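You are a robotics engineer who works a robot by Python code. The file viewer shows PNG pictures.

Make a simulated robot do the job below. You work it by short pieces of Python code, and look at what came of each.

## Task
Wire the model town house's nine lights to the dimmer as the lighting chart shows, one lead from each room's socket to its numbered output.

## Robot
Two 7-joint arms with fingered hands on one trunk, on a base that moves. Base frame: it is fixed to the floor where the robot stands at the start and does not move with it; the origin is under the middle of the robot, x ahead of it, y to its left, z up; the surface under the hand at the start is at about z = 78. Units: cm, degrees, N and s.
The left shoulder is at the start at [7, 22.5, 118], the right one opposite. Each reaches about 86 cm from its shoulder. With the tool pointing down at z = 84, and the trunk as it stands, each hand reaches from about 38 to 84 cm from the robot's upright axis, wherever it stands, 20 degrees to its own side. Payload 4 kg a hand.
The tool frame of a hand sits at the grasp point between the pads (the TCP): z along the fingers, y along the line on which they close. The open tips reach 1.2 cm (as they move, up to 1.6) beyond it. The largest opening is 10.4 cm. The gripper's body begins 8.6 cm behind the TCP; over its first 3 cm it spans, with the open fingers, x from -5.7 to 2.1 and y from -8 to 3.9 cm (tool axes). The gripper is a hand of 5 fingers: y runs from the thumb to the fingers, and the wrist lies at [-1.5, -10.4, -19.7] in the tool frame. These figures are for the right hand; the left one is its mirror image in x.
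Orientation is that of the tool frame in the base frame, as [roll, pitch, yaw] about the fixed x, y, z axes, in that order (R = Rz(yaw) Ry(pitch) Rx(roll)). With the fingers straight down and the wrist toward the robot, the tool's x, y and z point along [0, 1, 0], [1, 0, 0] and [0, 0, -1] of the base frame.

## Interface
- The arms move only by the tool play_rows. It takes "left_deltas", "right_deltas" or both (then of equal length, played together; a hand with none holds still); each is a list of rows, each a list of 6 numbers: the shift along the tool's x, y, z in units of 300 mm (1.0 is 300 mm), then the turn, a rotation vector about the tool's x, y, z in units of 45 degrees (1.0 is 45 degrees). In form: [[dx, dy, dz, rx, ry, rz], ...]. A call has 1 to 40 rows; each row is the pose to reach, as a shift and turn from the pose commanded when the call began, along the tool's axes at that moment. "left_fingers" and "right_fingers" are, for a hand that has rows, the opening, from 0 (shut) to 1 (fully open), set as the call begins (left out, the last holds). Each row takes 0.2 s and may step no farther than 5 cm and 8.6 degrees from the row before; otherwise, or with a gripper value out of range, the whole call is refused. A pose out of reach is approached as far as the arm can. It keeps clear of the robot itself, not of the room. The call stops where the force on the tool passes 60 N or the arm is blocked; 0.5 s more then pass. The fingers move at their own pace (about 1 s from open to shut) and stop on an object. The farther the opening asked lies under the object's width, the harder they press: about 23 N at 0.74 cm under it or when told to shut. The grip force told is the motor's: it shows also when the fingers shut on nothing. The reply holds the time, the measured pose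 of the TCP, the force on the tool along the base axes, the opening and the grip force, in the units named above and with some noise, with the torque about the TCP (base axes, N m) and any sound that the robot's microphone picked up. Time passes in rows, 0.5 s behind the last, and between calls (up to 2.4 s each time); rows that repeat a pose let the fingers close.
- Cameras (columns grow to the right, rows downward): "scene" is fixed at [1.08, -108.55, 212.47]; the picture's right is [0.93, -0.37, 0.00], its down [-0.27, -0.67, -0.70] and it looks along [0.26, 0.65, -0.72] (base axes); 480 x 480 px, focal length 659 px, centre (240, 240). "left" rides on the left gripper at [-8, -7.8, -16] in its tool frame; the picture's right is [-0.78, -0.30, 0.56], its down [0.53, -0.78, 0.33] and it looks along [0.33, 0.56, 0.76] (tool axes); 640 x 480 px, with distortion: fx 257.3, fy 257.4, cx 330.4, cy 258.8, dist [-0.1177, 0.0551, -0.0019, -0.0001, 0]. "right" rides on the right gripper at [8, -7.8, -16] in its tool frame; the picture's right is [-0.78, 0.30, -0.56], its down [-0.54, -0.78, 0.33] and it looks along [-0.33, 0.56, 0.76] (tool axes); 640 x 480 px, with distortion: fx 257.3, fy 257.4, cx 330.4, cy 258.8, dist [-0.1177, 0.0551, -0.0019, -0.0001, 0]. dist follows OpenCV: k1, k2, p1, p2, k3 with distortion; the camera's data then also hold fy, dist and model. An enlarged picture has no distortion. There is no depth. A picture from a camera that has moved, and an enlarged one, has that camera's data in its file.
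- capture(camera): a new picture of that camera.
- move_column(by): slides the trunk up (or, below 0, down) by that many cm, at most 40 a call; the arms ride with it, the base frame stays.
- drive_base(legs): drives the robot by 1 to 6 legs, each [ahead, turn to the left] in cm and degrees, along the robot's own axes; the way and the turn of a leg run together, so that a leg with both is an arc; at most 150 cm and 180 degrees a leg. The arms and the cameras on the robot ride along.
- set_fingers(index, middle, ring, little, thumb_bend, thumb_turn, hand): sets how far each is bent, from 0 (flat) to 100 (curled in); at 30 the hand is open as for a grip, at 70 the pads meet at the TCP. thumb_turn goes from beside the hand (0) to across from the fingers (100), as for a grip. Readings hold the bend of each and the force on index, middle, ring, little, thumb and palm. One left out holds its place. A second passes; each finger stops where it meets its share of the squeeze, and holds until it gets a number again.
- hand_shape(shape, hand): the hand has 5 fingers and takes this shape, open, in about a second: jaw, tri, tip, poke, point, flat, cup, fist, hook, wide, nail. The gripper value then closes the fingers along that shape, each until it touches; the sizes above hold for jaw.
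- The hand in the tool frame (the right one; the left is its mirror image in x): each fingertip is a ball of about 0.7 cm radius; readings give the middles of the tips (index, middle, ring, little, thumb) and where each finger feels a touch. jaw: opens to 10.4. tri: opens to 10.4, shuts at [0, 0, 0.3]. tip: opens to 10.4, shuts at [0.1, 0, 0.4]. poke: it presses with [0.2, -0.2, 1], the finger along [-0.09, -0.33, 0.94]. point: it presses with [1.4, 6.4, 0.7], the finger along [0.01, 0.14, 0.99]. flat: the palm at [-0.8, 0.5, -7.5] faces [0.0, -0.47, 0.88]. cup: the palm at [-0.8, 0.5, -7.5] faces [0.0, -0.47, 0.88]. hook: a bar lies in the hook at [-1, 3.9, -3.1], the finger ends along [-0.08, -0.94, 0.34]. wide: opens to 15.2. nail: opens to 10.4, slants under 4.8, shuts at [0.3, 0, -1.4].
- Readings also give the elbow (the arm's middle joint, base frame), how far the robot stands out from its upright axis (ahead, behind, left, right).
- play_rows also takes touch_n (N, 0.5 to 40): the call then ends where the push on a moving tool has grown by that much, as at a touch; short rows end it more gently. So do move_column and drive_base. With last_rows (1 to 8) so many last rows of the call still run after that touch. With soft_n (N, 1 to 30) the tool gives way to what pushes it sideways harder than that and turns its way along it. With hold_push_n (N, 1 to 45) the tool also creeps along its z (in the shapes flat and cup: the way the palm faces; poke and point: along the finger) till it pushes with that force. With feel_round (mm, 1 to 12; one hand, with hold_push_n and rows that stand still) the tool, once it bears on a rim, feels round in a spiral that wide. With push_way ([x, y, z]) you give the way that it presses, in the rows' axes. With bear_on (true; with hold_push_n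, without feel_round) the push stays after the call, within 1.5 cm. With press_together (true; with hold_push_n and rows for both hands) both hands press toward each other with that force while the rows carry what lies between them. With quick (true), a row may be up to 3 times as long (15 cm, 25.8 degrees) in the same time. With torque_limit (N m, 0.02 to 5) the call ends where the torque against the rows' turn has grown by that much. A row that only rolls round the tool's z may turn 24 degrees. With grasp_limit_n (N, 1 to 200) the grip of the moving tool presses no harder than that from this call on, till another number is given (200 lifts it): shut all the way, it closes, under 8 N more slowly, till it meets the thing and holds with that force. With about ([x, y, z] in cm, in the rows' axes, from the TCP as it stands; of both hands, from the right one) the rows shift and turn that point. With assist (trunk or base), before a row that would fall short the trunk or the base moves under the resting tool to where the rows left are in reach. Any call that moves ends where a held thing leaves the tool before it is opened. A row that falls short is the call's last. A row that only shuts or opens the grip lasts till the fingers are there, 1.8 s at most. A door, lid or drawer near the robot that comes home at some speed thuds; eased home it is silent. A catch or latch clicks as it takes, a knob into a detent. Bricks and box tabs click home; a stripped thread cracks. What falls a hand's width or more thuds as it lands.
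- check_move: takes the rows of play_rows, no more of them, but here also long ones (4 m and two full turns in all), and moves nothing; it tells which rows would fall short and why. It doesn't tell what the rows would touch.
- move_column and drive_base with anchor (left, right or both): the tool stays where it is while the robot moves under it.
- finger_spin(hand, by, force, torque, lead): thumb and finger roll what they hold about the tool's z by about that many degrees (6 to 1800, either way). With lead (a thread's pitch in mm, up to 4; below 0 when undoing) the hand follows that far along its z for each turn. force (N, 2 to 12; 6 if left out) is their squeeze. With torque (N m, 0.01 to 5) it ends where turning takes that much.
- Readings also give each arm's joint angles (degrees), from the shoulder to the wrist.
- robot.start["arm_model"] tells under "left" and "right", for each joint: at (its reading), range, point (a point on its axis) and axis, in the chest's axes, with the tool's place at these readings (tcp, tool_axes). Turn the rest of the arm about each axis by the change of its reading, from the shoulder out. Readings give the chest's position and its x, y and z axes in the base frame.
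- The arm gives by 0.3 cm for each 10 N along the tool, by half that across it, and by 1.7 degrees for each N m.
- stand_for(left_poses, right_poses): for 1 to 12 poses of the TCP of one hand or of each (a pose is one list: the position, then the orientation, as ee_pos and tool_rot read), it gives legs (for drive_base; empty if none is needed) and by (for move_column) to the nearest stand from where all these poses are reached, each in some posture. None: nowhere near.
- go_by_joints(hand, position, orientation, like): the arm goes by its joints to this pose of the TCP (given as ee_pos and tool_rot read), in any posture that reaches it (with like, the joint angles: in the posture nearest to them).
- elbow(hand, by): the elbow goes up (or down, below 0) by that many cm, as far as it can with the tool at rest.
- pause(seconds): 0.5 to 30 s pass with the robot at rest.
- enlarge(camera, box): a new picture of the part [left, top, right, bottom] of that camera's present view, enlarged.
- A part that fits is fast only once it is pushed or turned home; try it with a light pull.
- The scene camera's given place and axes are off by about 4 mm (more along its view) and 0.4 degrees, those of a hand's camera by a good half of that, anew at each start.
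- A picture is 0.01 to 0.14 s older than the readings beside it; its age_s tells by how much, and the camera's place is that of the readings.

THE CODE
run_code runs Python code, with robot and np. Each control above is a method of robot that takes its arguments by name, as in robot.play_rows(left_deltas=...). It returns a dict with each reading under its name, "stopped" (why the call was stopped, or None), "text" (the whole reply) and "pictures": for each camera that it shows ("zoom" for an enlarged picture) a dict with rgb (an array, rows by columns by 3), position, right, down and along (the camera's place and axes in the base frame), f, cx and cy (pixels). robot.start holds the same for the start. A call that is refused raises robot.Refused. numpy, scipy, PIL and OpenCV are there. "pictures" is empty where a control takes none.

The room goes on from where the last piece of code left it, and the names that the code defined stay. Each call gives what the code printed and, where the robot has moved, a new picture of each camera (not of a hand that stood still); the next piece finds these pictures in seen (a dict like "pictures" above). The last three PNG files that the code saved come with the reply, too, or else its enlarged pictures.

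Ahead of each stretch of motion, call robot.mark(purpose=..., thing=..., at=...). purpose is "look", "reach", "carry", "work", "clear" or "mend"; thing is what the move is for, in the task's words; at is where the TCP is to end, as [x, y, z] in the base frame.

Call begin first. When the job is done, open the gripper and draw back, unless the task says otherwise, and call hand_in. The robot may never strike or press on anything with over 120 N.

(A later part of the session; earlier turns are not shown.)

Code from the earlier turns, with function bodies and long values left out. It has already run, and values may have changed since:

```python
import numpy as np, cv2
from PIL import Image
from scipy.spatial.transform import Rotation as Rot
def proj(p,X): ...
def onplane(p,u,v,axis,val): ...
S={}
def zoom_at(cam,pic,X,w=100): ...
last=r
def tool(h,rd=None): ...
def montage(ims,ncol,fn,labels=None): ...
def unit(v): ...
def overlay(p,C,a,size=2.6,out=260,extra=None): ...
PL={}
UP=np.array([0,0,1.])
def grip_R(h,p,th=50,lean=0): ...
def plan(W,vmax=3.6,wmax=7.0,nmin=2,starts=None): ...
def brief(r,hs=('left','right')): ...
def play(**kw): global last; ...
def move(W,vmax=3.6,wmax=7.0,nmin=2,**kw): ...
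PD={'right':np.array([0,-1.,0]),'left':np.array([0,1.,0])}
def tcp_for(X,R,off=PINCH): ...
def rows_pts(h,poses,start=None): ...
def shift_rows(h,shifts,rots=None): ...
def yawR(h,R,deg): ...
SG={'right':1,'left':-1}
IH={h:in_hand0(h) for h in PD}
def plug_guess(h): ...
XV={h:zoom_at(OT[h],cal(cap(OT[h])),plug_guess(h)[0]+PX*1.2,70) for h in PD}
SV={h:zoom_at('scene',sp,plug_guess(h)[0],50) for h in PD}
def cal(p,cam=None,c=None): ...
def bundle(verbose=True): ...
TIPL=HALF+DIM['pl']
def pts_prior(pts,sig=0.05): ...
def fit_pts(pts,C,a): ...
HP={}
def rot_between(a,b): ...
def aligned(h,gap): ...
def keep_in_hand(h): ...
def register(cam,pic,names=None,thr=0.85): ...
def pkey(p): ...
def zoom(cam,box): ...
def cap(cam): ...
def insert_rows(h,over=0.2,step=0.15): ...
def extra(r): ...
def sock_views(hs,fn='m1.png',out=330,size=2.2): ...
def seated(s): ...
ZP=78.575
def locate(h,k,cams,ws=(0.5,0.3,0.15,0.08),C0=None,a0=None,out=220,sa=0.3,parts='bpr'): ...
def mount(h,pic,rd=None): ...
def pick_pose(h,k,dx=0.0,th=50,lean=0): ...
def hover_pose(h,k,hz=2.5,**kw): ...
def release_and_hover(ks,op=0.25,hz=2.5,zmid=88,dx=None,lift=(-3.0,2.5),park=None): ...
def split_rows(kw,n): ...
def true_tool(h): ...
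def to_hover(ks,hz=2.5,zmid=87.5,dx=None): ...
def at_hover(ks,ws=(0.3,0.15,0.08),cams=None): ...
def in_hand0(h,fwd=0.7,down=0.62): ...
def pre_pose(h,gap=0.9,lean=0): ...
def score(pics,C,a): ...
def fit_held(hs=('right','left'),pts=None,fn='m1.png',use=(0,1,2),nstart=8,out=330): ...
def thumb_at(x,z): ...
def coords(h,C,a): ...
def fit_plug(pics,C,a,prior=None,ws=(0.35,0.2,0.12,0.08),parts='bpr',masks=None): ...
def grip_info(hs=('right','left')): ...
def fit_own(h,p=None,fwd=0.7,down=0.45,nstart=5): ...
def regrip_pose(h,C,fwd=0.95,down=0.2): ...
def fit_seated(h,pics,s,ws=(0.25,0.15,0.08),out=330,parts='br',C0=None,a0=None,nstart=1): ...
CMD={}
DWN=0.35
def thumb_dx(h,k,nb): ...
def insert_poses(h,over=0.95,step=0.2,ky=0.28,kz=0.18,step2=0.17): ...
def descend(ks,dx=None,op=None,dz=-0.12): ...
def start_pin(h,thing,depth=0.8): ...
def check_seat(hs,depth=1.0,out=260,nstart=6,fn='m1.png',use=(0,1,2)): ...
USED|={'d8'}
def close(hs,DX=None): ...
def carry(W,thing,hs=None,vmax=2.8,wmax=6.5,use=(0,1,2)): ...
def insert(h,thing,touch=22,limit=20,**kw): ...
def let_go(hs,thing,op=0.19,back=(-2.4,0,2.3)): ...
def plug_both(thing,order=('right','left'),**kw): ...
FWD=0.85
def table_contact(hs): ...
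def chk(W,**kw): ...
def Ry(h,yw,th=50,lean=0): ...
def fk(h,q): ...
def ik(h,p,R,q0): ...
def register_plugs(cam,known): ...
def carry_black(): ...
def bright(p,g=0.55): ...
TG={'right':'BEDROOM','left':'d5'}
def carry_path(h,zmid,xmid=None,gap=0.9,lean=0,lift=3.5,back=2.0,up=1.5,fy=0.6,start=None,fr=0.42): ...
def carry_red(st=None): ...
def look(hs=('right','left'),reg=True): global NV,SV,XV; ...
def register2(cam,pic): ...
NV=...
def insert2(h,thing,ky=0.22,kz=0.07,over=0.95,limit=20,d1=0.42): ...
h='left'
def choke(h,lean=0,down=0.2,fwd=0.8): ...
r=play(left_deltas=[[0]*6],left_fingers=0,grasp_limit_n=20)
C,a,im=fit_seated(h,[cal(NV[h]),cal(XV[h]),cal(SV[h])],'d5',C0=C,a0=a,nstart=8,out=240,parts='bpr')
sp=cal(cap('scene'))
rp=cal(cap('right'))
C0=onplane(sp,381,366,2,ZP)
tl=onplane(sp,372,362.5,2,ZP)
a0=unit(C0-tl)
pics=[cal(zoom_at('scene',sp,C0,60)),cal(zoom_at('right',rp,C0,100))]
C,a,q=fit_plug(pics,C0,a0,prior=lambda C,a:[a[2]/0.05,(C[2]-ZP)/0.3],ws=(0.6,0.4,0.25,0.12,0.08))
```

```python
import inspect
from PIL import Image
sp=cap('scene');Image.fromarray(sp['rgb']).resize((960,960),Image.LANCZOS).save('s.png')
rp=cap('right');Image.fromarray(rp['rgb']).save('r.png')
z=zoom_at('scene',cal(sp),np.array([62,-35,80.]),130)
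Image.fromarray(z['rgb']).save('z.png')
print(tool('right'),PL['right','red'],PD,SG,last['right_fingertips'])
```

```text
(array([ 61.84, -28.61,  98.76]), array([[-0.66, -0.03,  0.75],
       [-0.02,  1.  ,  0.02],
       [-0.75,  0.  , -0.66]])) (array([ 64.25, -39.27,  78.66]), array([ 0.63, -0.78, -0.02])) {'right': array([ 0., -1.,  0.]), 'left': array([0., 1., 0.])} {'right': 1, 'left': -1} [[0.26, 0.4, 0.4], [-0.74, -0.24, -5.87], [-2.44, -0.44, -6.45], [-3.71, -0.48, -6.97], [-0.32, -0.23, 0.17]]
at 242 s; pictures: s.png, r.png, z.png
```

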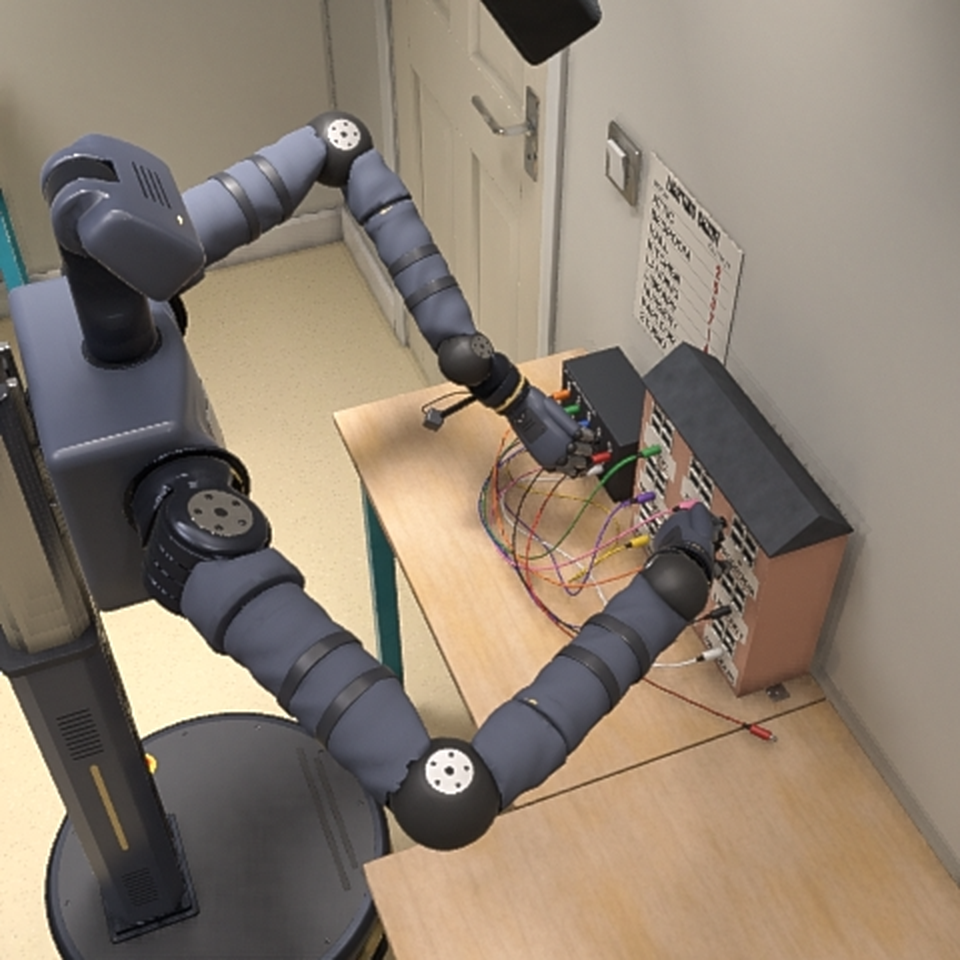

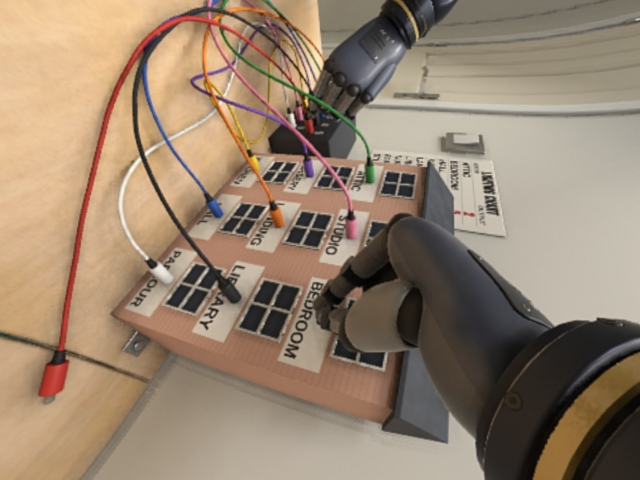

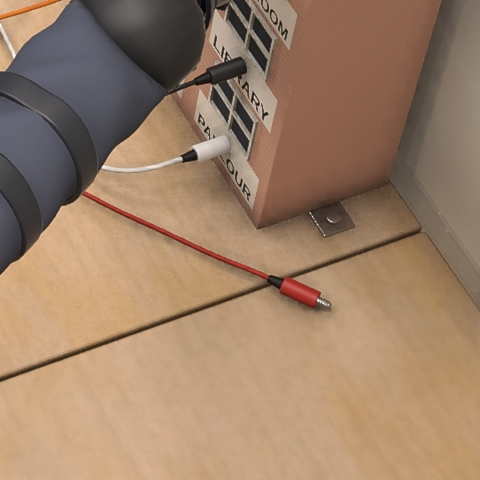

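```python
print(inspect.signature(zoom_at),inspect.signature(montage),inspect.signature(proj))
import cv2
def box_view(cam,h,size):
    p,R=true_tool(h);q=cal(cap(cam));z=cal(zoom_at(cam,q,p+R@np.array([-1.5,1,-5.5]),size))
    im=np.ascontiguousarray(z['rgb'].copy())
    def P(v): 
        u=proj(z,p+R@(np.array(v)*[SG[h],1,1]));return (int(round(u[0])),int(round(u[1])))
    for x in (-5.8,2.4):
        cv2.line(im,P([x,4.3,-8.6]),P([x,4.3,-1.2]),(255,255,0),1)
    for zz in (-8.6,-1.2):
        cv2.line(im,P([-5.8,4.3,zz]),P([2.4,4.3,zz]),(255,255,0),1)
    for t in last[h+'_fingertips']:
        u=proj(z,p+R@np.array(t));cv2.circle(im,(int(u[0]),int(u[1])),3,(0,255,0),-1)
    return im,z
V={}
for cam,h,sz in [('left','right',170),('right','left',170),('scene','left',70),('scene','right',70)]:
    im,z=box_view(cam,h,sz);V[cam,h]=(im,z);print(cam,h,im.shape)
Image.fromarray(np.hstack([cv2.resize(V[k][0],(640,640)) for k in [('left','right'),('right','left')]])).save('a.png')
Image.fromarray(np.hstack([cv2.resize(V[k][0],(640,640)) for k in [('scene','right'),('scene','left')]])).save('b.png')
```

```text
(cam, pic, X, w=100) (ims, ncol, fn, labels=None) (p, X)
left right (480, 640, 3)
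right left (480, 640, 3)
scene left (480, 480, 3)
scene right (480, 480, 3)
at 242 s; pictures: a.png, b.png
```

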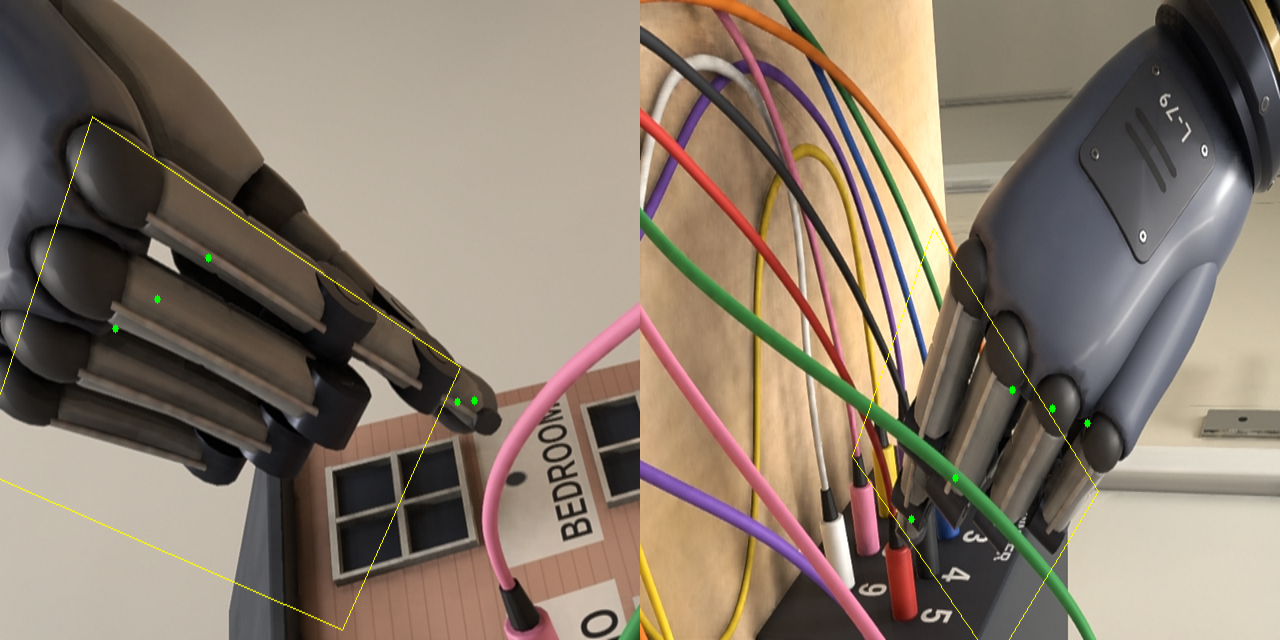

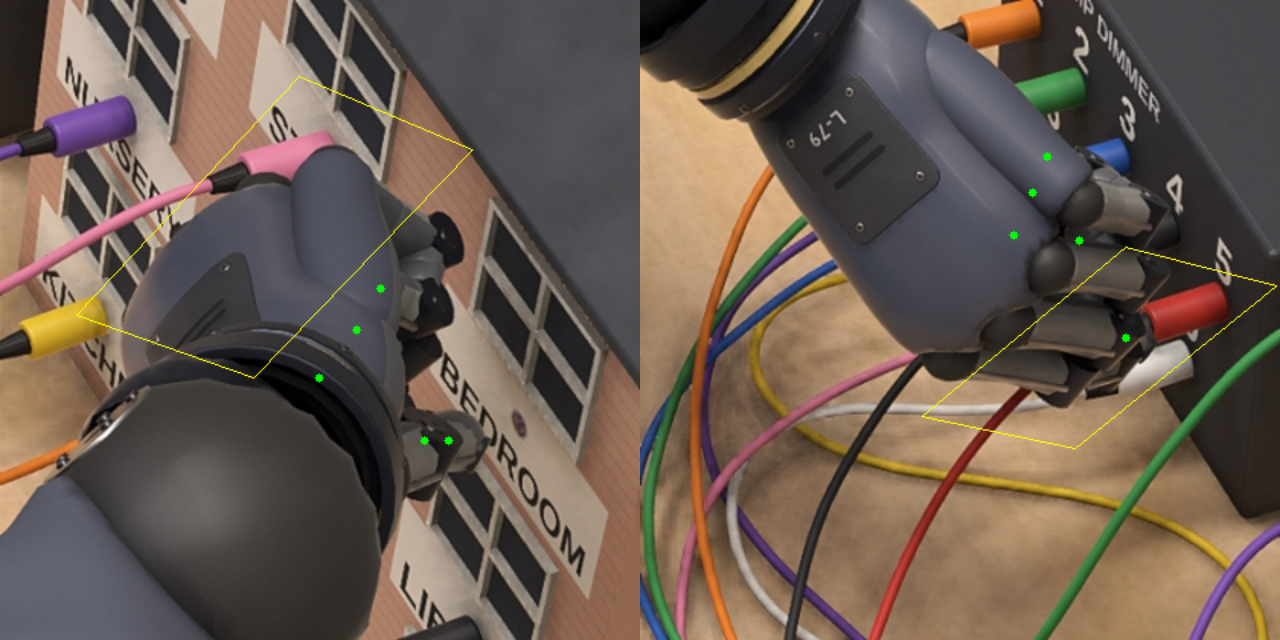

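```python
def ray_tool(cam,h,uv):
    im,z=V[cam,h];H,W_=im.shape[:2];u=uv[0]*W_/640;v=uv[1]*H/640
    d=unit(z['along']+z['right']*(u-z['cx'])/z['f']+z['down']*(v-z['cy'])/z['f']);p,R=true_tool(h);m=np.array([SG[h],1,1])
    return ((z['position']-p)@R)*m,(d@R)*m
def tri_t(obs):
    A=np.zeros((3,3));b=np.zeros(3);rs=[ray_tool(*o) for o in obs]
    for o,d in rs: M=np.eye(3)-np.outer(d,d);A+=M;b+=M@o
    X=np.linalg.solve(A,b);return X,[round(float(np.linalg.norm(np.cross(X-o,d))),2) for o,d in rs]
MCP={};PIP={}
for n,a,b,c in [('i',(328,268),(300,358),(112,172)),('m',(364,345),(368,330),(78,272)),('r',(416,402),(413,268),(40,345)),('l',(462,447),(443,204),(25,390))]:
    MCP[n],e=tri_t([('right','left',a),('scene','left',b),('left','right',c)]);print('MCP',n,MCP[n],e)
for n,b,c in [('i',(438,378),(340,315)),('m',(478,335),(340,405)),('r',(510,280),(278,440)),('l',(525,215),(215,458))]:
    PIP[n],e=tri_t([('scene','left',b),('left','right',c)]);print('PIP',n,PIP[n],e)
print(last['left_fingertips'])
sph=[]
for n in 'imrl':
    for f in np.linspace(0,1,6): sph.append((MCP[n]*(1-f)+PIP[n]*f,1.1))
    for f in np.linspace(0,1,8)[1:]: sph.append((MCP[n]*(1-f)+np.array([-1.5,-10.4,-19.7])*f,1.2+2*f))
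for f in np.linspace(0,1,5): sph.append((PIP['i']*(1-f)+np.array([0.4,1.6,0.5])*f,0.9))
def seg_d(X,A,B):
    t=np.clip((X-A)@(B-A)/((B-A)@(B-A)),0,1);return np.linalg.norm(X-A-t*(B-A))
def clearance(p,R):
    dh=[];dp=[]
    for c,r_ in sph:
        X=p+R@c;dh.append(np.linalg.norm(np.maximum([64.2-X[0],-33.65-X[1],0],0))-r_)
        dp.append(min(seg_d(X,S[s],S[s]-[4.5,0,0.3]) for s in ('PARLOUR','LIBRARY'))-0.6-r_)
    return min(dh),min(dp)
C,a=PL['right','red'];a=unit(a*[1,1,0])
for yw in (0,5,10,15,20):
    R=yawR('right',grip_R('right',a,50),yw);p=np.array([C[0],C[1],ZP])-FWD*a+DWN*UP
    print(yw,[np.round(clearance(p+[0,0,dz],R),2) for dz in (0,2,4,7)])
```

```text
MCP i [ 1.25  3.05 -8.1 ] [0.07, 0.09, 0.12]
MCP m [-0.95  3.62 -8.06] [0.08, 0.08, 0.01]
MCP r [-3.16  3.08 -8.2 ] [0.08, 0.1, 0.03]
MCP l [-4.93  2.05 -8.13] [0.03, 0.06, 0.08]
PIP i [ 0.81  3.23 -3.26] [0.6, 0.6]
PIP m [-1.06  2.91 -2.73] [0.26, 0.26]
PIP r [-3.05  2.5  -3.47] [0.38, 0.38]
PIP l [-4.82  1.62 -4.35] [0.42, 0.42]
[[-0.11, 1.67, 0.41], [0.85, -0.46, -4.84], [2.44, -0.65, -5.67], [3.74, -0.85, -6.37], [0.0, -1.83, 0.34]]
0 [array([-0.76,  1.59]), array([-0.76,  1.9 ]), array([-0.76,  1.11]), array([-0.76,  0.99])]
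5 [array([-0.5 ,  1.78]), array([-0.5 ,  2.19]), array([-0.5 ,  1.58]), array([-0.5,  1.2])]
10 [array([-0.27,  2.01]), array([-0.27,  2.5 ]), array([-0.27,  2.  ]), array([-0.27,  1.46])]
15 [array([0.07, 2.3 ]), array([0.07, 2.89]), array([0.07, 2.17]), array([0.07, 1.77])]
20 [array([0.35, 2.65]), array([0.35, 3.15]), array([0.35, 2.39]), array([0.35, 2.17])]
at 242 s; pictures: none, as the robot has not moved
```

```python
def red_pose(yw=12,lean=2,dx=-0.2,fwd=0.7):
    C,a=PL['right','red'];a=unit(a*[1,1,0]);a2=Rot.from_euler('z',yw,degrees=True).apply(a)
    R=grip_R('right',a2,50,lean)
    return np.array([C[0],C[1],ZP])-(fwd-0.3)*a-0.3*a2+DWN*UP+dx*unit(R[:,1]*[1,1,0]),R
p1,R1=red_pose();print(p1,R1,clearance(p1,R1),clearance(*red_pose(lean=0)))
p0,R0=tool('right')
W={'right':[(np.array([60.0,-33.0,97.0]),yawR('right',R0,-6)),(np.array([61.8,-39.6,89.0]),yawR('right',R1,10)),(p1+[-0.3,-0.6,4.6],yawR('right',R1,2)),(p1+[0,-0.25,2.5],R1)]}
rows=plan(W,3.0,6.0)['right_deltas']
for rw in rows:
    rw=np.array(rw);p=p0+R0@rw[:3]*30;R=R0@Rot.from_rotvec(np.radians(rw[3:]*45)).as_matrix();print(p,np.round(clearance(p,R),2))
print(chk(W,vmax=3.0,wmax=6.0))
print([ (j['range']) for j in (robot.start['arm_model']['right']['joints'] if 'joints' in robot.start['arm_model']['right'] else [])])
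```

```text
[ 63.64 -38.93  78.92] [[-0.48  0.63  0.61]
 [ 0.43  0.78 -0.47]
 [-0.77  0.03 -0.64]] (np.float64(0.17518578415837904), np.float64(2.5499380912397527)) (np.float64(0.1220155256097899), np.float64(2.3934517980771703))
[ 61.57 -29.12  98.61] [1.62 6.93]
[ 60.77 -30.65  98.1 ] [2.37 6.41]
[ 60.   -33.1   96.93] [3.04 5.87]
[ 60.19 -35.47  95.27] [2.72 5.85]
[ 60.58 -37.38  93.58] [2.66 5.85]
[ 61.09 -38.82  91.71] [2.79 5.5 ]
[ 61.71 -39.58  89.38] [2.57 4.95]
[ 62.55 -39.58  86.51] [1.82 3.44]
[ 63.3  -39.53  83.77] [0.98 2.92]
[ 63.58 -39.3   82.01] [0.53 3.11]
[ 63.64 -39.18  81.42] [0.36 3.2 ]
every row is in reach
[]
at 242 s; pictures: scene
```

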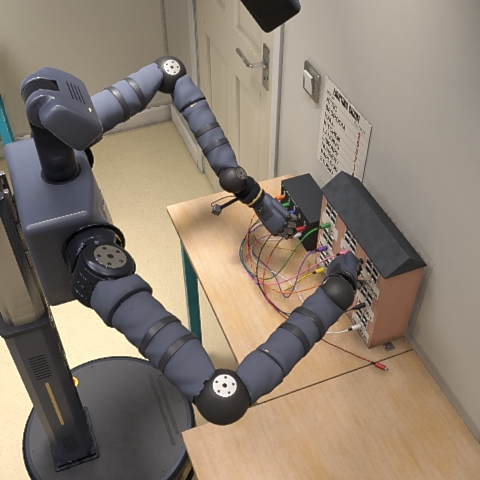

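```python
p1,R1=red_pose(yw=14,lean=1)
W={'right':[(np.array([60.0,-33.0,97.0]),yawR('right',R0,-6)),(np.array([61.8,-39.6,89.0]),yawR('right',R1,10)),(p1+[-0.3,-0.7,4.6],yawR('right',R1,2)),(p1+[-0.05,-0.3,2.5],R1)]}
robot.mark(purpose='mend',thing='dropped plug of the red lead',at=p1.tolist())
r=move(W,3.0,6.0,right_fingers=0.17);brief(r,['right']);extra(r)
print(r['right_fingertips'])
ims=locate('right','red',['right','scene'],out=400)
montage(ims,2,'m1.png')
im,z=box_view('right','right',300)
sp=cal(cap('scene'));z=zoom_at('scene',sp,np.array([63,-35.5,83.]),80);Image.fromarray(z['rgb']).resize((800,800),Image.LANCZOS).save('z.png')
lp=cal(cap('left'));z=zoom_at('left',lp,np.array([63,-35.5,83.]),110);Image.fromarray(z['rgb']).save('l.png')
```

```text
t 245.7 stopped None out [65.7, 27.0, 41.4, 57.9]
right [63.55, -39.49, 81.58] [178.3, 50.0, 141.9] F [-0.2, 0.2, 0.4] w 1.84 g 0.1 ff [0.0, 0.1, 0.0, 0.1, 0.0, 0.1] idx [0.   1.62 0.42] th [ 0.08 -1.71  0.24] q [35, 61, -55, 90, 22, -22, -13]
[] None None
[[0.0, 1.62, 0.42], [-0.8, -0.4, -4.74], [-2.54, -0.71, -5.5], [-3.72, -0.77, -6.25], [0.08, -1.71, 0.24]]
right red [ 64.29 -39.23  78.56] [ 0.61 -0.79  0.  ] moved [ 0.03  0.04 -0.01] q 0.91
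at 246 s; pictures: scene, right, m1.png, z.png, l.png
```

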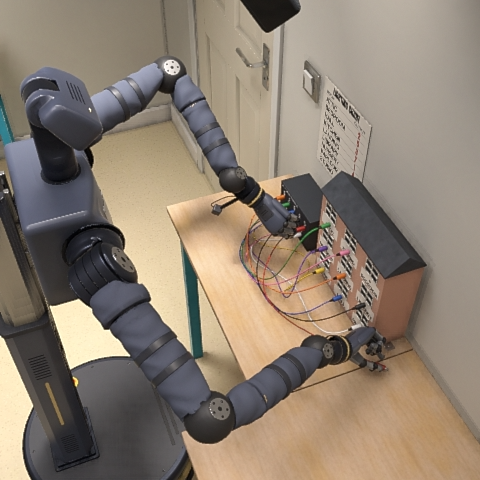

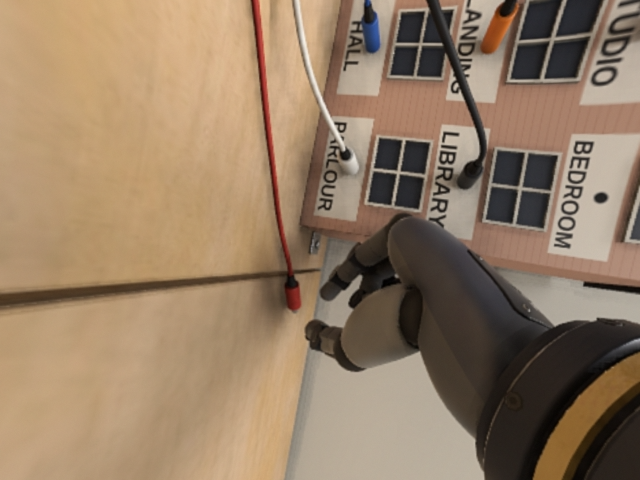

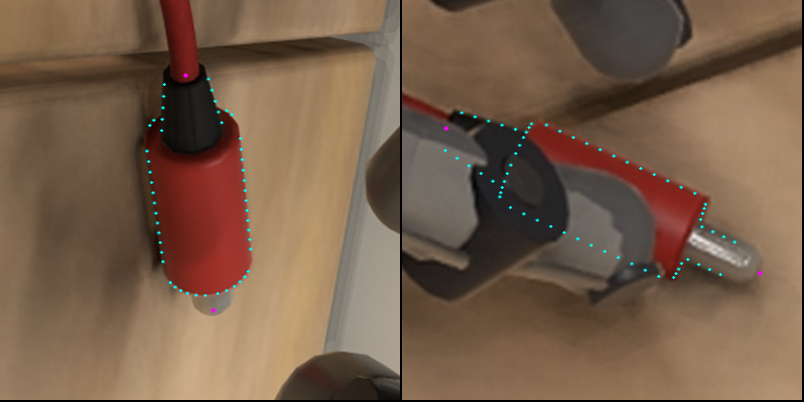

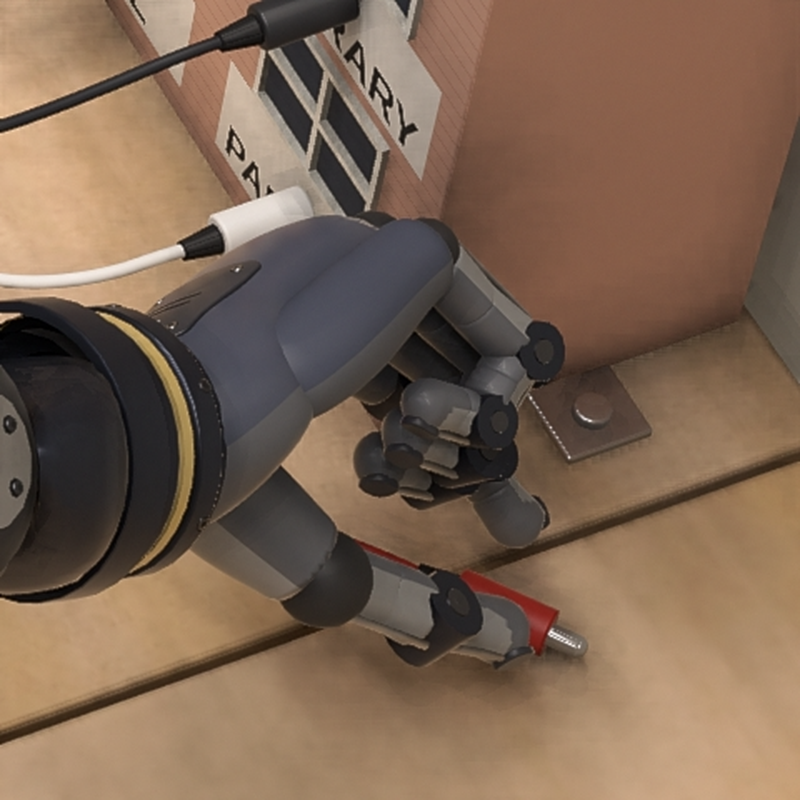

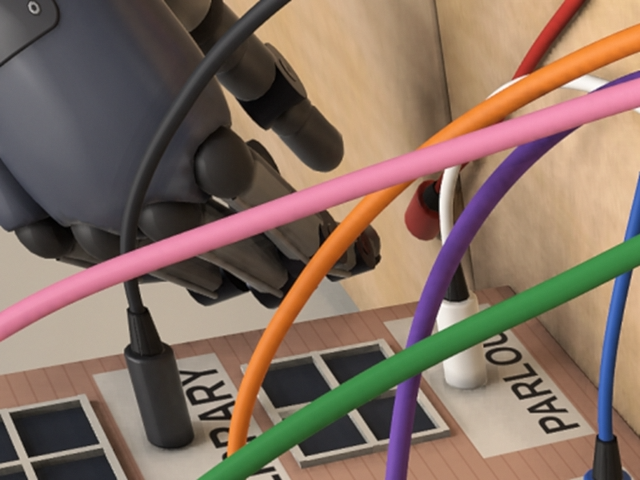

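```python
C,a=PL['right','red']
pics=[cal(zoom_at(c,cal(cap(c)),C,60 if c=='scene' else 100)) for c in ('right','scene','left')]
C2,a2,q=fit_plug(pics[:2],C,a,prior=lambda C_,a_:[a_[2]/0.05,(C_[2]-ZP)/0.5],ws=(0.2,0.12,0.07));print('free z',C2,a2,q)
p1,R1=red_pose(yw=11.5,lean=0,dx=-0.12,fwd=0.72);p1=p1+[0,0,0.04];print(p1,clearance(p1,R1))
robot.mark(purpose='mend',thing='dropped plug of the red lead',at=p1.tolist())
kw=plan({'right':[(p1+[0,-0.05,1.3],R1),(p1,R1)]},vmax=0.5,wmax=3,starts={'right':true_tool('right')})
r=play(**kw,touch_n=5);brief(r,['right']);extra(r);print(table_contact(['right']),r['right_touch'])
ims=locate('right','red',['right','scene'],out=400);montage(ims,2,'m1.png')
p,R=true_tool('right');print([p+R@np.array(t) for t in np.array(r['right_fingertips'])[[0,4]]],coords('right',*PL['right','red']))
```

```text
free z [ 64.3  -39.23  78.56] [ 0.61 -0.79  0.01] 0.9292929292929293
[ 63.72 -38.8   78.97] (np.float64(-0.11977579338506938), np.float64(2.2099938633983025))
t 247.8 stopped None out [66.4, 27.0, 41.4, 56.2]
right [63.85, -38.64, 79.21] [-179.7, 50.0, 139.5] F [-0.1, 0.0, 2.6] w 1.85 g 0.1 ff [1.9, 0.0, 0.0, 0.0, 0.5, 0.0] idx [0.03 1.52 0.41] th [ 0.08 -1.71  0.24] q [32, 55, -51, 88, 15, -27, -9]
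[] None [[0.28, 1.65, 1.25], None, None, None, [0.24, -2.0, 1.16]]
True [[0.28, 1.65, 1.25], None, None, None, [0.24, -2.0, 1.16]]
right red [ 64.31 -39.21  78.53] [ 0.61 -0.79  0.  ] moved [ 0.03  0.02 -0.05] q 0.64
[array([ 65.11, -37.74,  78.54]), array([ 62.87, -40.08,  78.63])] fwd 0.66 side -0.11 down 0.31 yaw -11.2 pitch -0.0
at 248 s; pictures: scene, right, m1.png
```

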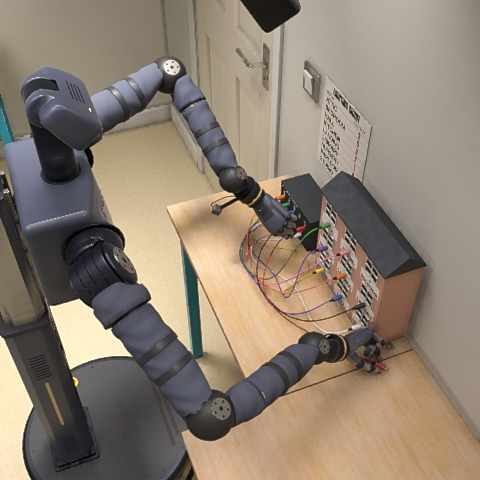

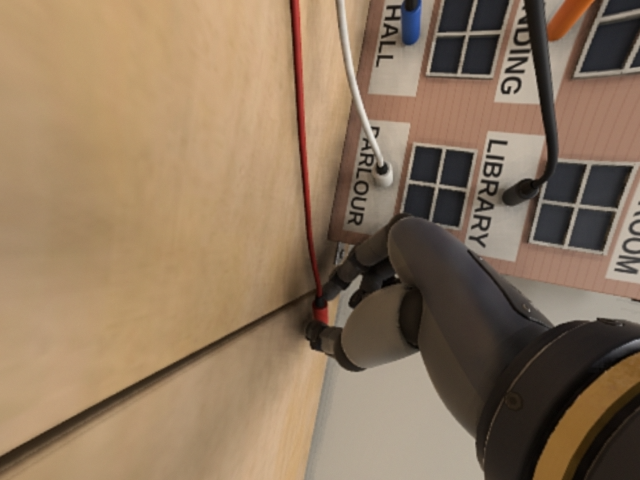

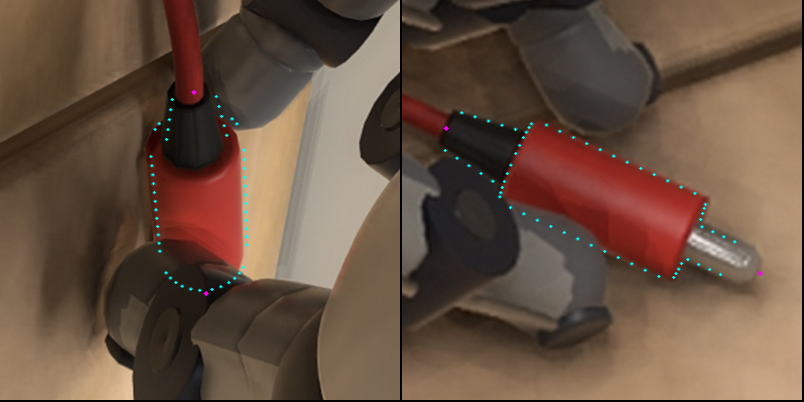

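```python
robot.mark(purpose='mend',thing='dropped plug of the red lead',at=tool('right')[0].tolist())
ok=close(['right'],{'right':-0.1})
IH['right']=in_hand0('right',0.7,0.45)
C,a=PL['right','red']
pics=[cal(zoom_at(c,cal(cap(c)),C,60 if c=='scene' else 100)) for c in ('right','scene')]
C2,a2,q=fit_plug(pics,C,a,prior=lambda C_,a_:[a_[2]/0.05,(C_[2]-ZP)/0.1],ws=(0.3,0.2,0.12,0.07));print(C2,a2,q,coords('right',C2,a2))
montage([overlay(p_,C2,a2,out=400) for p_ in pics],2,'m1.png')
print(last['right_touch'],last['right_fingertips'])
```

```text
t 248.9 stopped None out [66.3, 27.0, 41.5, 56.2]
right [63.86, -38.57, 79.0] [-179.8, 50.1, 139.4] F [1.4, -0.2, 3.2] w 0.72 g 5.7 ff [7.5, 0.0, 0.0, 0.0, 5.0, 0.1] idx [0.09 1.23 0.4 ] th [ 0.08 -1.12  0.38] q [32, 55, -51, 88, 15, -26, -9]
right tips apart 2.35 | f0 N 7.5 down 45 fwd 31 deg | f4 N 5.0 down -8 fwd 10 deg
grip ok True
[ 64.55 -38.93  78.37] [ 0.68 -0.73  0.02] 0.9318181818181818 fwd 0.73 side 0.19 down 0.48 yaw -6.4 pitch -1.3
[[0.2, 0.94, 0.72], None, None, None, [-0.05, -0.54, 0.41]] [[0.09, 1.23, 0.4], [-0.84, -0.41, -5.11], [-2.47, -0.65, -5.79], [-3.66, -0.79, -6.45], [0.08, -1.12, 0.38]]
at 249 s; pictures: scene, right, m1.png
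```

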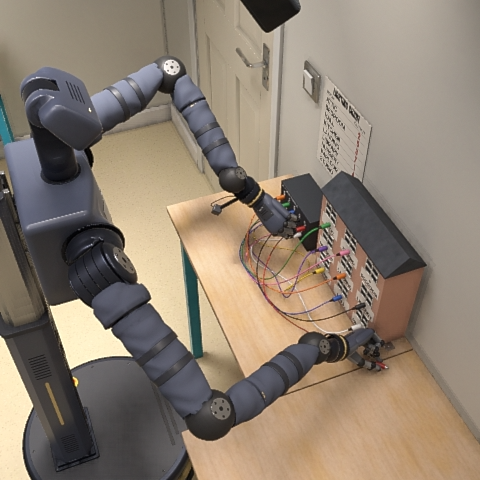

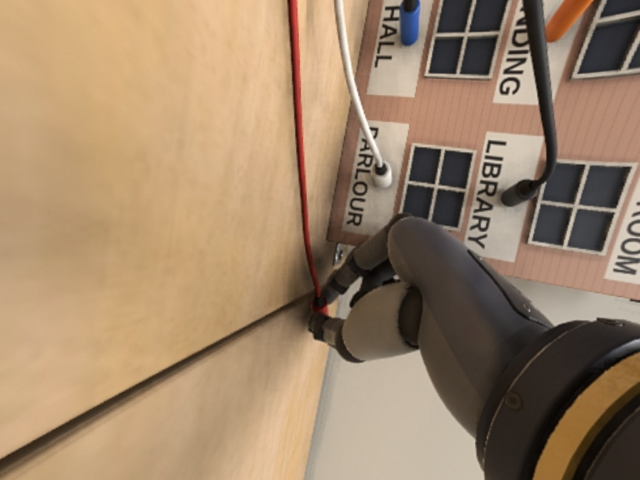

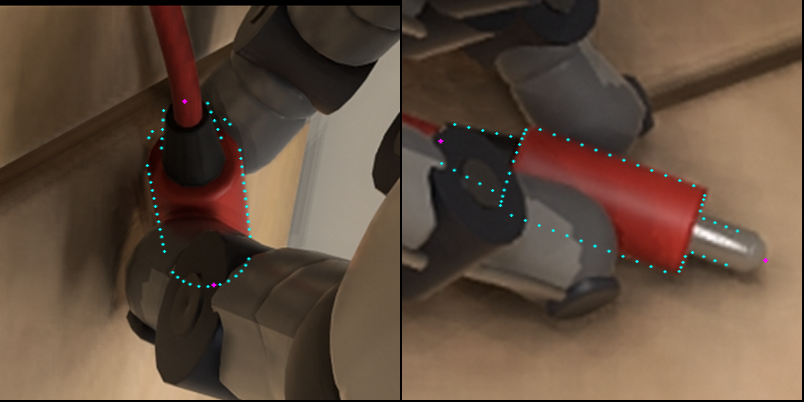

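```python
h='right'
at=np.array([-0.643,0,0.766]);dn=np.array([0.766,0,0.643])
IH[h]=(0.7*at+0.38*dn+np.array([0,0.02,0]),unit(at+0.02*dn+np.array([0,-0.07,0])))
print(TG)
p1,R1=pre_pose(h,0.9,0);p0,R0=tool(h)
W={h:[(p0+[-0.3,-0.4,2.3],yawR(h,R0,2)),(np.array([61.5,-39.0,87.5]),yawR(h,R0,13)),(np.array([59.3,-33.5,96.0]),yawR(h,R1,-15)),(p1+[-1.2,-0.7,0.3],yawR(h,R1,-3)),(p1,R1)]}
rows=plan(W,2.6,6.0)['right_deltas'];cl=[]
for rw in rows:
    rw=np.array(rw);p=p0+R0@rw[:3]*30;R=R0@Rot.from_rotvec(np.radians(rw[3:]*45)).as_matrix();cl.append(np.round(clearance(p,R),2))
print(np.array(cl).T,p1)
t=chk(W,vmax=2.6,wmax=6.0);print(t)
if 'every row is in reach' in t:
    robot.mark(purpose='carry',thing="red lead's plug to the BEDROOM socket",at=p1.tolist())
    r=play(**plan(W,2.6,6.0,starts={h:(p0+[0,0,-0.1],R0)}),grasp_limit_n=8);brief(r,[h]);extra(r);grip_info([h])
    look([h]);fit_held([h],out=420);print(coords(h,*HP[h]))
```

```text
{'right': 'BEDROOM', 'left': 'd5'}
[[-0.26  0.15  0.85  1.65  2.39  2.71  3.03  3.23  3.56  3.7   3.83  3.16  2.73]
 [ 2.41  2.94  2.48  2.93  3.98  4.22  4.54  4.99  5.28  6.25  7.23  7.15  7.02]] [ 60.54 -28.69  98.56]
every row is in reach
t 251.9 stopped None out [62.3, 27.0, 41.4, 60.0]
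right [60.62, -28.74, 98.59] [-179.9, 50.8, -176.3] F [-0.3, 0.0, 0.8] w 0.72 g 3.4 ff [3.5, 0.0, 0.1, 0.0, 3.4, 0.1] idx [0.08 1.25 0.49] th [ 0.08 -1.12  0.38] q [64, 70, -67, 100, 112, -35, -100]
[] None [[0.18, 0.74, 0.36], None, None, None, [0.09, -0.48, 0.43]]
right tips apart 2.37 | f0 N 3.5 down -1 fwd -18 deg | f4 N 3.4 down 4 fwd 3 deg
reg right ['LANDING', 'LIBRARY', 'PARLOUR'] [ 0.14  0.06  0.05 -0.02  0.06 -0.01] max res 0.7
reg left ['d2', 'd3', 'd5', 'd6', 'd7', 'd8', 'd9', 'ATTIC', 'BEDROOM', 'KITCHEN'] [ 0.04  0.06  0.03 -0.04 -0.02 -0.07] max res 1.2
right a [ 1.   -0.06  0.05] q 0.95 tip-socket [-0.76 -0.2   0.06] in hand [-0.11  0.05  0.91] [-0.66 -0.13  0.74] scores [37.6, 37.4, 37.3, 36.7, 36.1]
fwd 0.77 side 0.05 down 0.50 yaw -7.3 pitch -1.9
at 252 s; pictures: scene, right, m1.png
```

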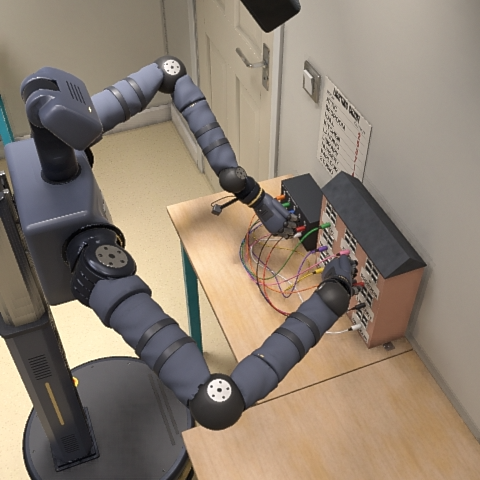

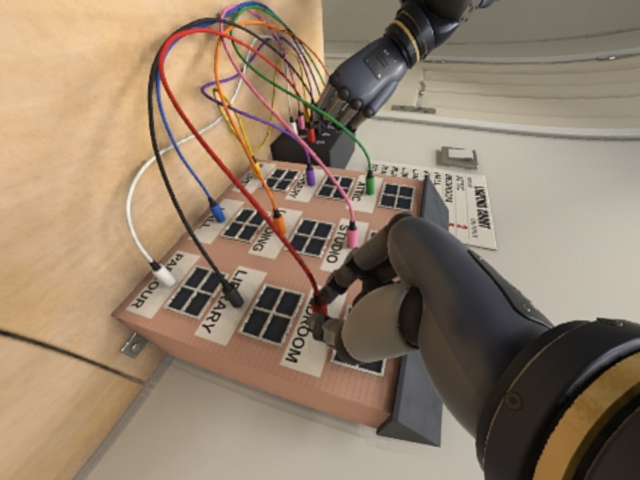

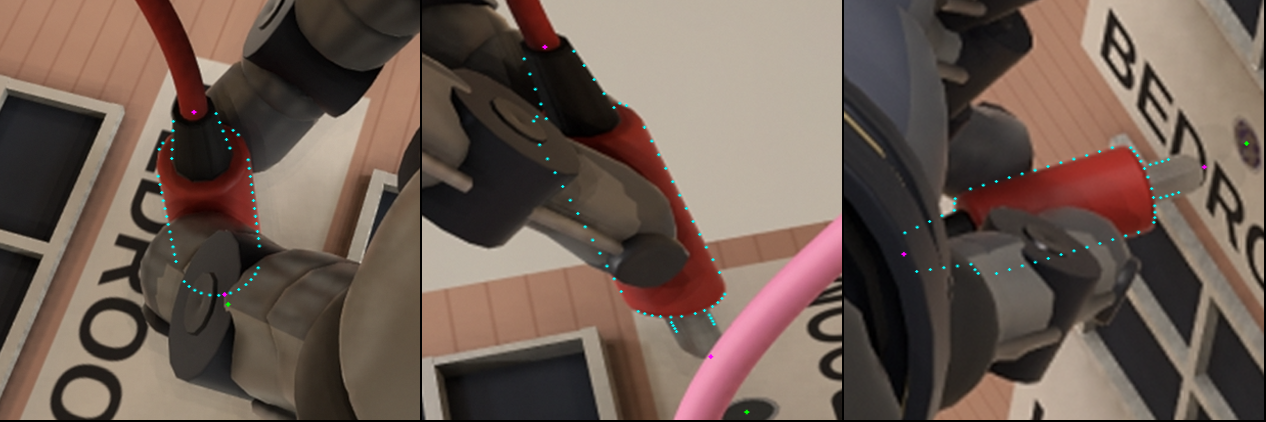

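```python
am=robot.start['arm_model']['right'];print(str(am)[:900])
C,a=HP[h];gap=S[TG[h]][0]-(C+a*TIPL)[0]
rows=plan({h:[aligned(h,0.25)]},vmax=0.5,wmax=3.0,nmin=2)[h+'_deltas']+rows_pts(h,[aligned(h,g) for g in np.linspace(0.25,-0.62,5)[1:]])
t=robot.check_move(right_deltas=rows+rows_pts(h,[aligned(h,-2.0)]))['text'][:200];print(t)
if 'every row is in reach' in t:
    robot.mark(purpose='work',thing="red lead's plug into the BEDROOM socket",at=aligned(h,-0.62)[0].tolist())
    CMD[h]=true_tool(h)[0]+aligned(h,-0.62)[0]-tool(h)[0]
    r=play(right_deltas=rows,touch_n=2.5);brief(r,[h]);extra(r);grip_info([h])
    look([h]);fit_held([h],out=420);print(coords(h,*HP[h]))
```

```text
{'at': [95.22, 48.39, -62.3, 121.65, 73.71, -102.94, 66.39], 'range': [[-66.0, 170.0], [-23.0, 147.0], [-147.0, 147.0], [2.0, 144.0], [-164.0, 164.0], [-115.0, 115.0], [-172.0, 172.0]], 'point': [[6.98, -15.5, 0.01], [6.98, -22.5, 0.01], [13.52, -29.9, 0.61], [30.03, -46.0, 3.05], [33.57, -37.8, 7.81], [37.33, -18.98, 16.53], [40.64, -18.98, 12.14]], 'axis': [[0.0, -1.0, 0.0], [0.0912, 0.0, -0.9958], [0.6613, -0.7477, 0.0606], [-0.4268, -0.3087, 0.85], [0.1782, 0.8928, 0.4137], [0.7313, -0.4014, 0.5515], [0.6018, -0.0008, -0.7986]], 'slides': [False, False, False, False, False, False, False], 'tcp': [47.78, -17.49, -3.2], 'tool_axes': [[0.0012, 1.0, -0.0001], [1.0, -0.0012, 0.0], [0.0, -0.0001, -1.0]]}
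every row is in reach
right fingertips at the last pose, as now bent (base frame): [[63.5, -27.5, 98.3], [59.9, -29.6, 102.9], [60.4, -29.7, 104.7], [60.8, -29.8, 105.9], [63.7, -29.8, 98.5]]
t 254.3 stopped stopped in row 8 (right hand): the force on the tool changed by as much as was asked; the commanded pose now lies on the row's line, as far along as the tool got out [63.5, 27.0, 41.4, 59.2]
right [62.0, -28.78, 98.83] [179.7, 48.4, -172.7] F [-1.9, 1.2, 0.3] w 0.7 g 5.8 ff [5.6, 0.1, 0.1, 0.0, 5.4, 0.0] idx [0.07 1.02 0.42] th [ 0.08 -1.12  0.38] q [65, 67, -65, 94, 116, -43, -106]
["stopped in row 8 (right hand): the force on the tool changed by as much as was asked; the commanded pose now lies on the row's line, as far along as the tool got"] None [[0.23, 0.53, 0.34], None, None, None, [0.17, -0.5, 0.33]]
right tips apart 2.14 | f0 N 5.6 down 8 fwd -19 deg | f4 N 5.4 down 3 fwd -9 deg
reg right ['STUDIO', 'LANDING', 'LIBRARY'] [ 0.17  0.11  0.04 -0.03  0.05 -0.03] max res 1.2
reg left ['d2', 'd3', 'd5', 'd6', 'd7', 'd8', 'd9', 'ATTIC', 'BEDROOM', 'KITCHEN'] [ 0.05  0.07  0.01 -0.01 -0.08 -0.09] max res 1.1
right a [ 1.    0.06 -0.  ] q 0.95 tip-socket [ 0.27 -0.    0.01] in hand [-0.06 -0.04  0.8 ] [-0.66 -0.07  0.75] scores [31.7, 31.7, 31.6, 31.6, 31.5]
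fwd 0.65 side -0.04 down 0.47 yaw -4.0 pitch -1.6
at 254 s; pictures: scene, right, m1.png
```

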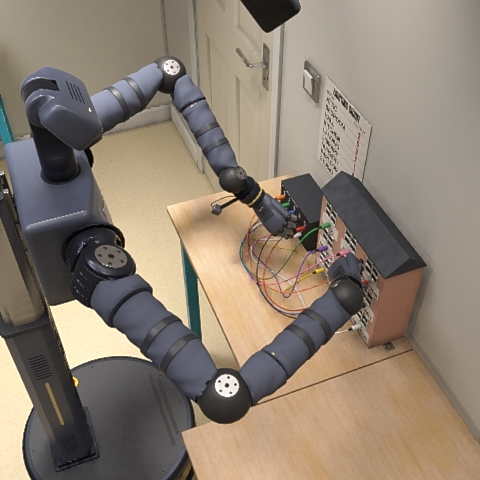

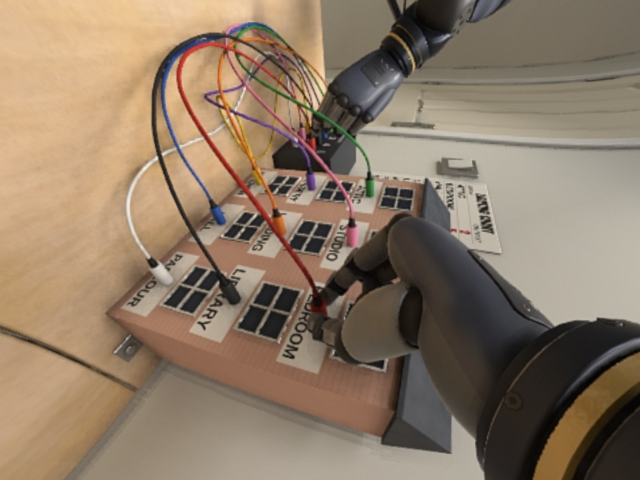

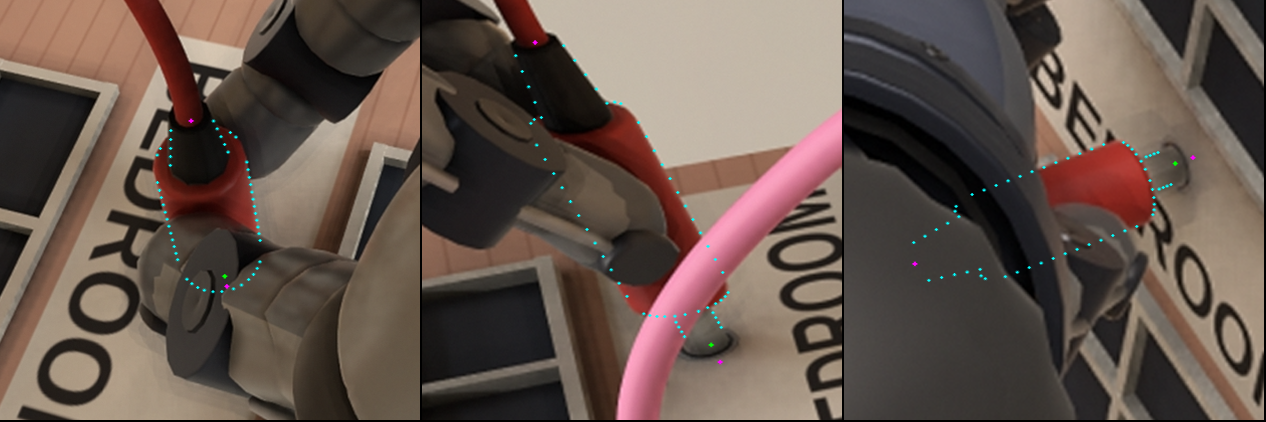

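```python
robot.mark(purpose='work',thing="red lead's plug into the BEDROOM socket",at=(tool(h)[0]+[0.4,0.15,0]).tolist())
r=play(right_deltas=shift_rows(h,[[0.03,0.13,0],[0.2,0.15,0],[0.42,0.15,0.0]]),touch_n=3.5);brief(r,[h]);extra(r);grip_info([h])
look([h]);fit_held([h],out=420);print(coords(h,*HP[h]))
```

```text
t 255.7 stopped stopped in row 3 (right hand): the force on the tool changed by as much as was asked; the commanded pose now lies on the row's line, as far along as the tool got out [63.6, 27.0, 41.4, 59.1]
right [62.0, -28.61, 98.64] [179.7, 48.4, -172.7] F [-0.7, -1.0, 0.0] w 0.76 g 6.7 ff [6.4, 0.0, 0.0, 0.0, 6.7, 0.2] idx [0.07 1.02 0.42] th [ 0.09 -1.19  0.29] q [65, 66, -65, 94, 116, -43, -105]
["stopped in row 3 (right hand): the force on the tool changed by as much as was asked; the commanded pose now lies on the row's line, as far along as the tool got"] None [[0.19, 0.58, 0.44], None, None, None, [0.24, -0.54, 0.43]]
right tips apart 2.21 | f0 N 6.4 down 13 fwd -8 deg | f4 N 6.7 down 17 fwd 1 deg
reg right ['STUDIO', 'LANDING', 'LIBRARY', 'PARLOUR'] [ 0.01  0.05  0.04 -0.01 -0.01 -0.01] max res 0.8
reg left ['d2', 'd3', 'd5', 'd6', 'd7', 'd8', 'd9', 'ATTIC', 'KITCHEN'] [ 0.03  0.06  0.03 -0.05 -0.01 -0.07] max res 1.2
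right a [ 1.   -0.01  0.07] q 0.94 tip-socket [ 0.41  0.02 -0.02] in hand [ 0.02 -0.01  0.84] [-0.71 -0.14  0.7 ] scores [31.6, 31.5, 31.5, 31.4, 31.4]
fwd 0.63 side -0.01 down 0.55 yaw -7.8 pitch -5.3
at 256 s; pictures: scene, m1.png
```

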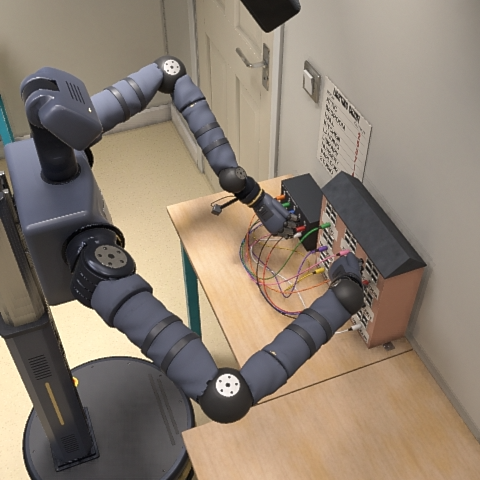

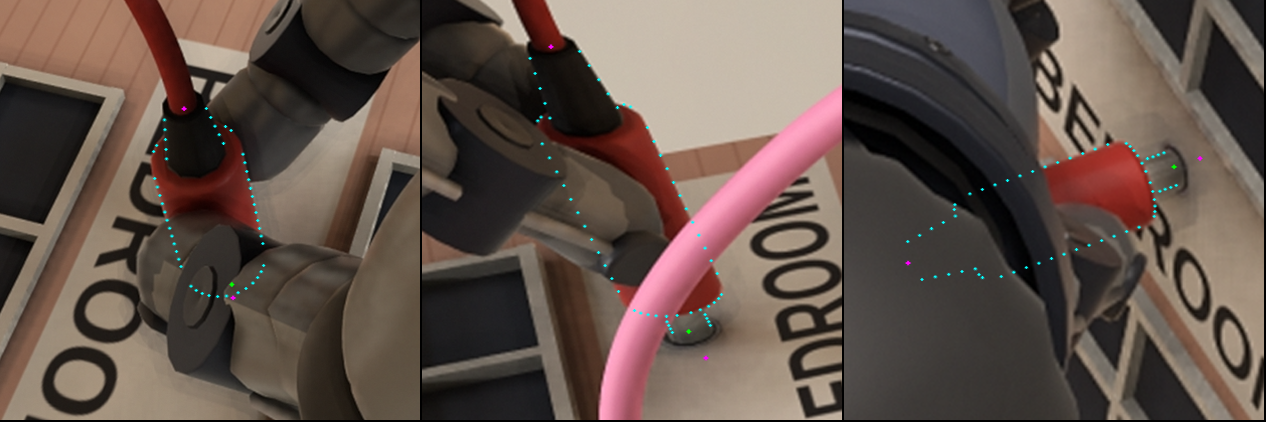

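```python
robot.mark(purpose='work',thing="red lead's plug into the BEDROOM socket",at=(tool(h)[0]+[0.35,-0.05,0.15]).tolist())
t0=true_tool(h)[0]
r=play(right_deltas=shift_rows(h,[[0.05,-0.04,0.12],[0.22,-0.06,0.16],[0.4,-0.06,0.17]]),touch_n=5);brief(r,[h]);extra(r);grip_info([h])
look([h]);fit_held([h],out=420);print(coords(h,*HP[h]),true_tool(h)[0]-t0)
```

```text
t 256.8 stopped None out [63.8, 27.0, 41.4, 59.0]
right [62.18, -28.73, 98.87] [179.7, 48.3, -172.6] F [-4.9, -0.9, 0.7] w 0.68 g 7.9 ff [7.8, 0.0, 0.0, 0.1, 7.8, 0.1] idx [0.17 0.94 0.39] th [ 0.04 -0.97  0.34] q [65, 66, -65, 93, 116, -44, -105]
[] None [[0.23, 0.58, 0.4], None, None, None, [0.22, -0.52, 0.46]]
right tips apart 1.91 | f0 N 7.8 down 8 fwd -5 deg | f4 N 7.8 down 26 fwd -3 deg
reg right ['STUDIO', 'LANDING', 'LIBRARY', 'PARLOUR'] [ 0.03  0.03  0.02  0.01  0.   -0.01] max res 0.9
reg left ['d2', 'd3', 'd5', 'd6', 'd7', 'd8', 'd9', 'BEDROOM', 'KITCHEN'] [ 0.08  0.08 -0.07 -0.01 -0.04  0.  ] max res 1.1
right a [ 1.    0.02 -0.04] q 0.93 tip-socket [ 0.42 -0.    0.02] in hand [ 0.15 -0.05  0.72] [-0.63 -0.12  0.77] scores [30.0, 29.9, 29.9, 29.9, 29.8]
fwd 0.45 side -0.05 down 0.57 yaw -6.7 pitch 0.6 [ 0.19 -0.01  0.29]
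at 257 s; pictures: scene, m1.png
```

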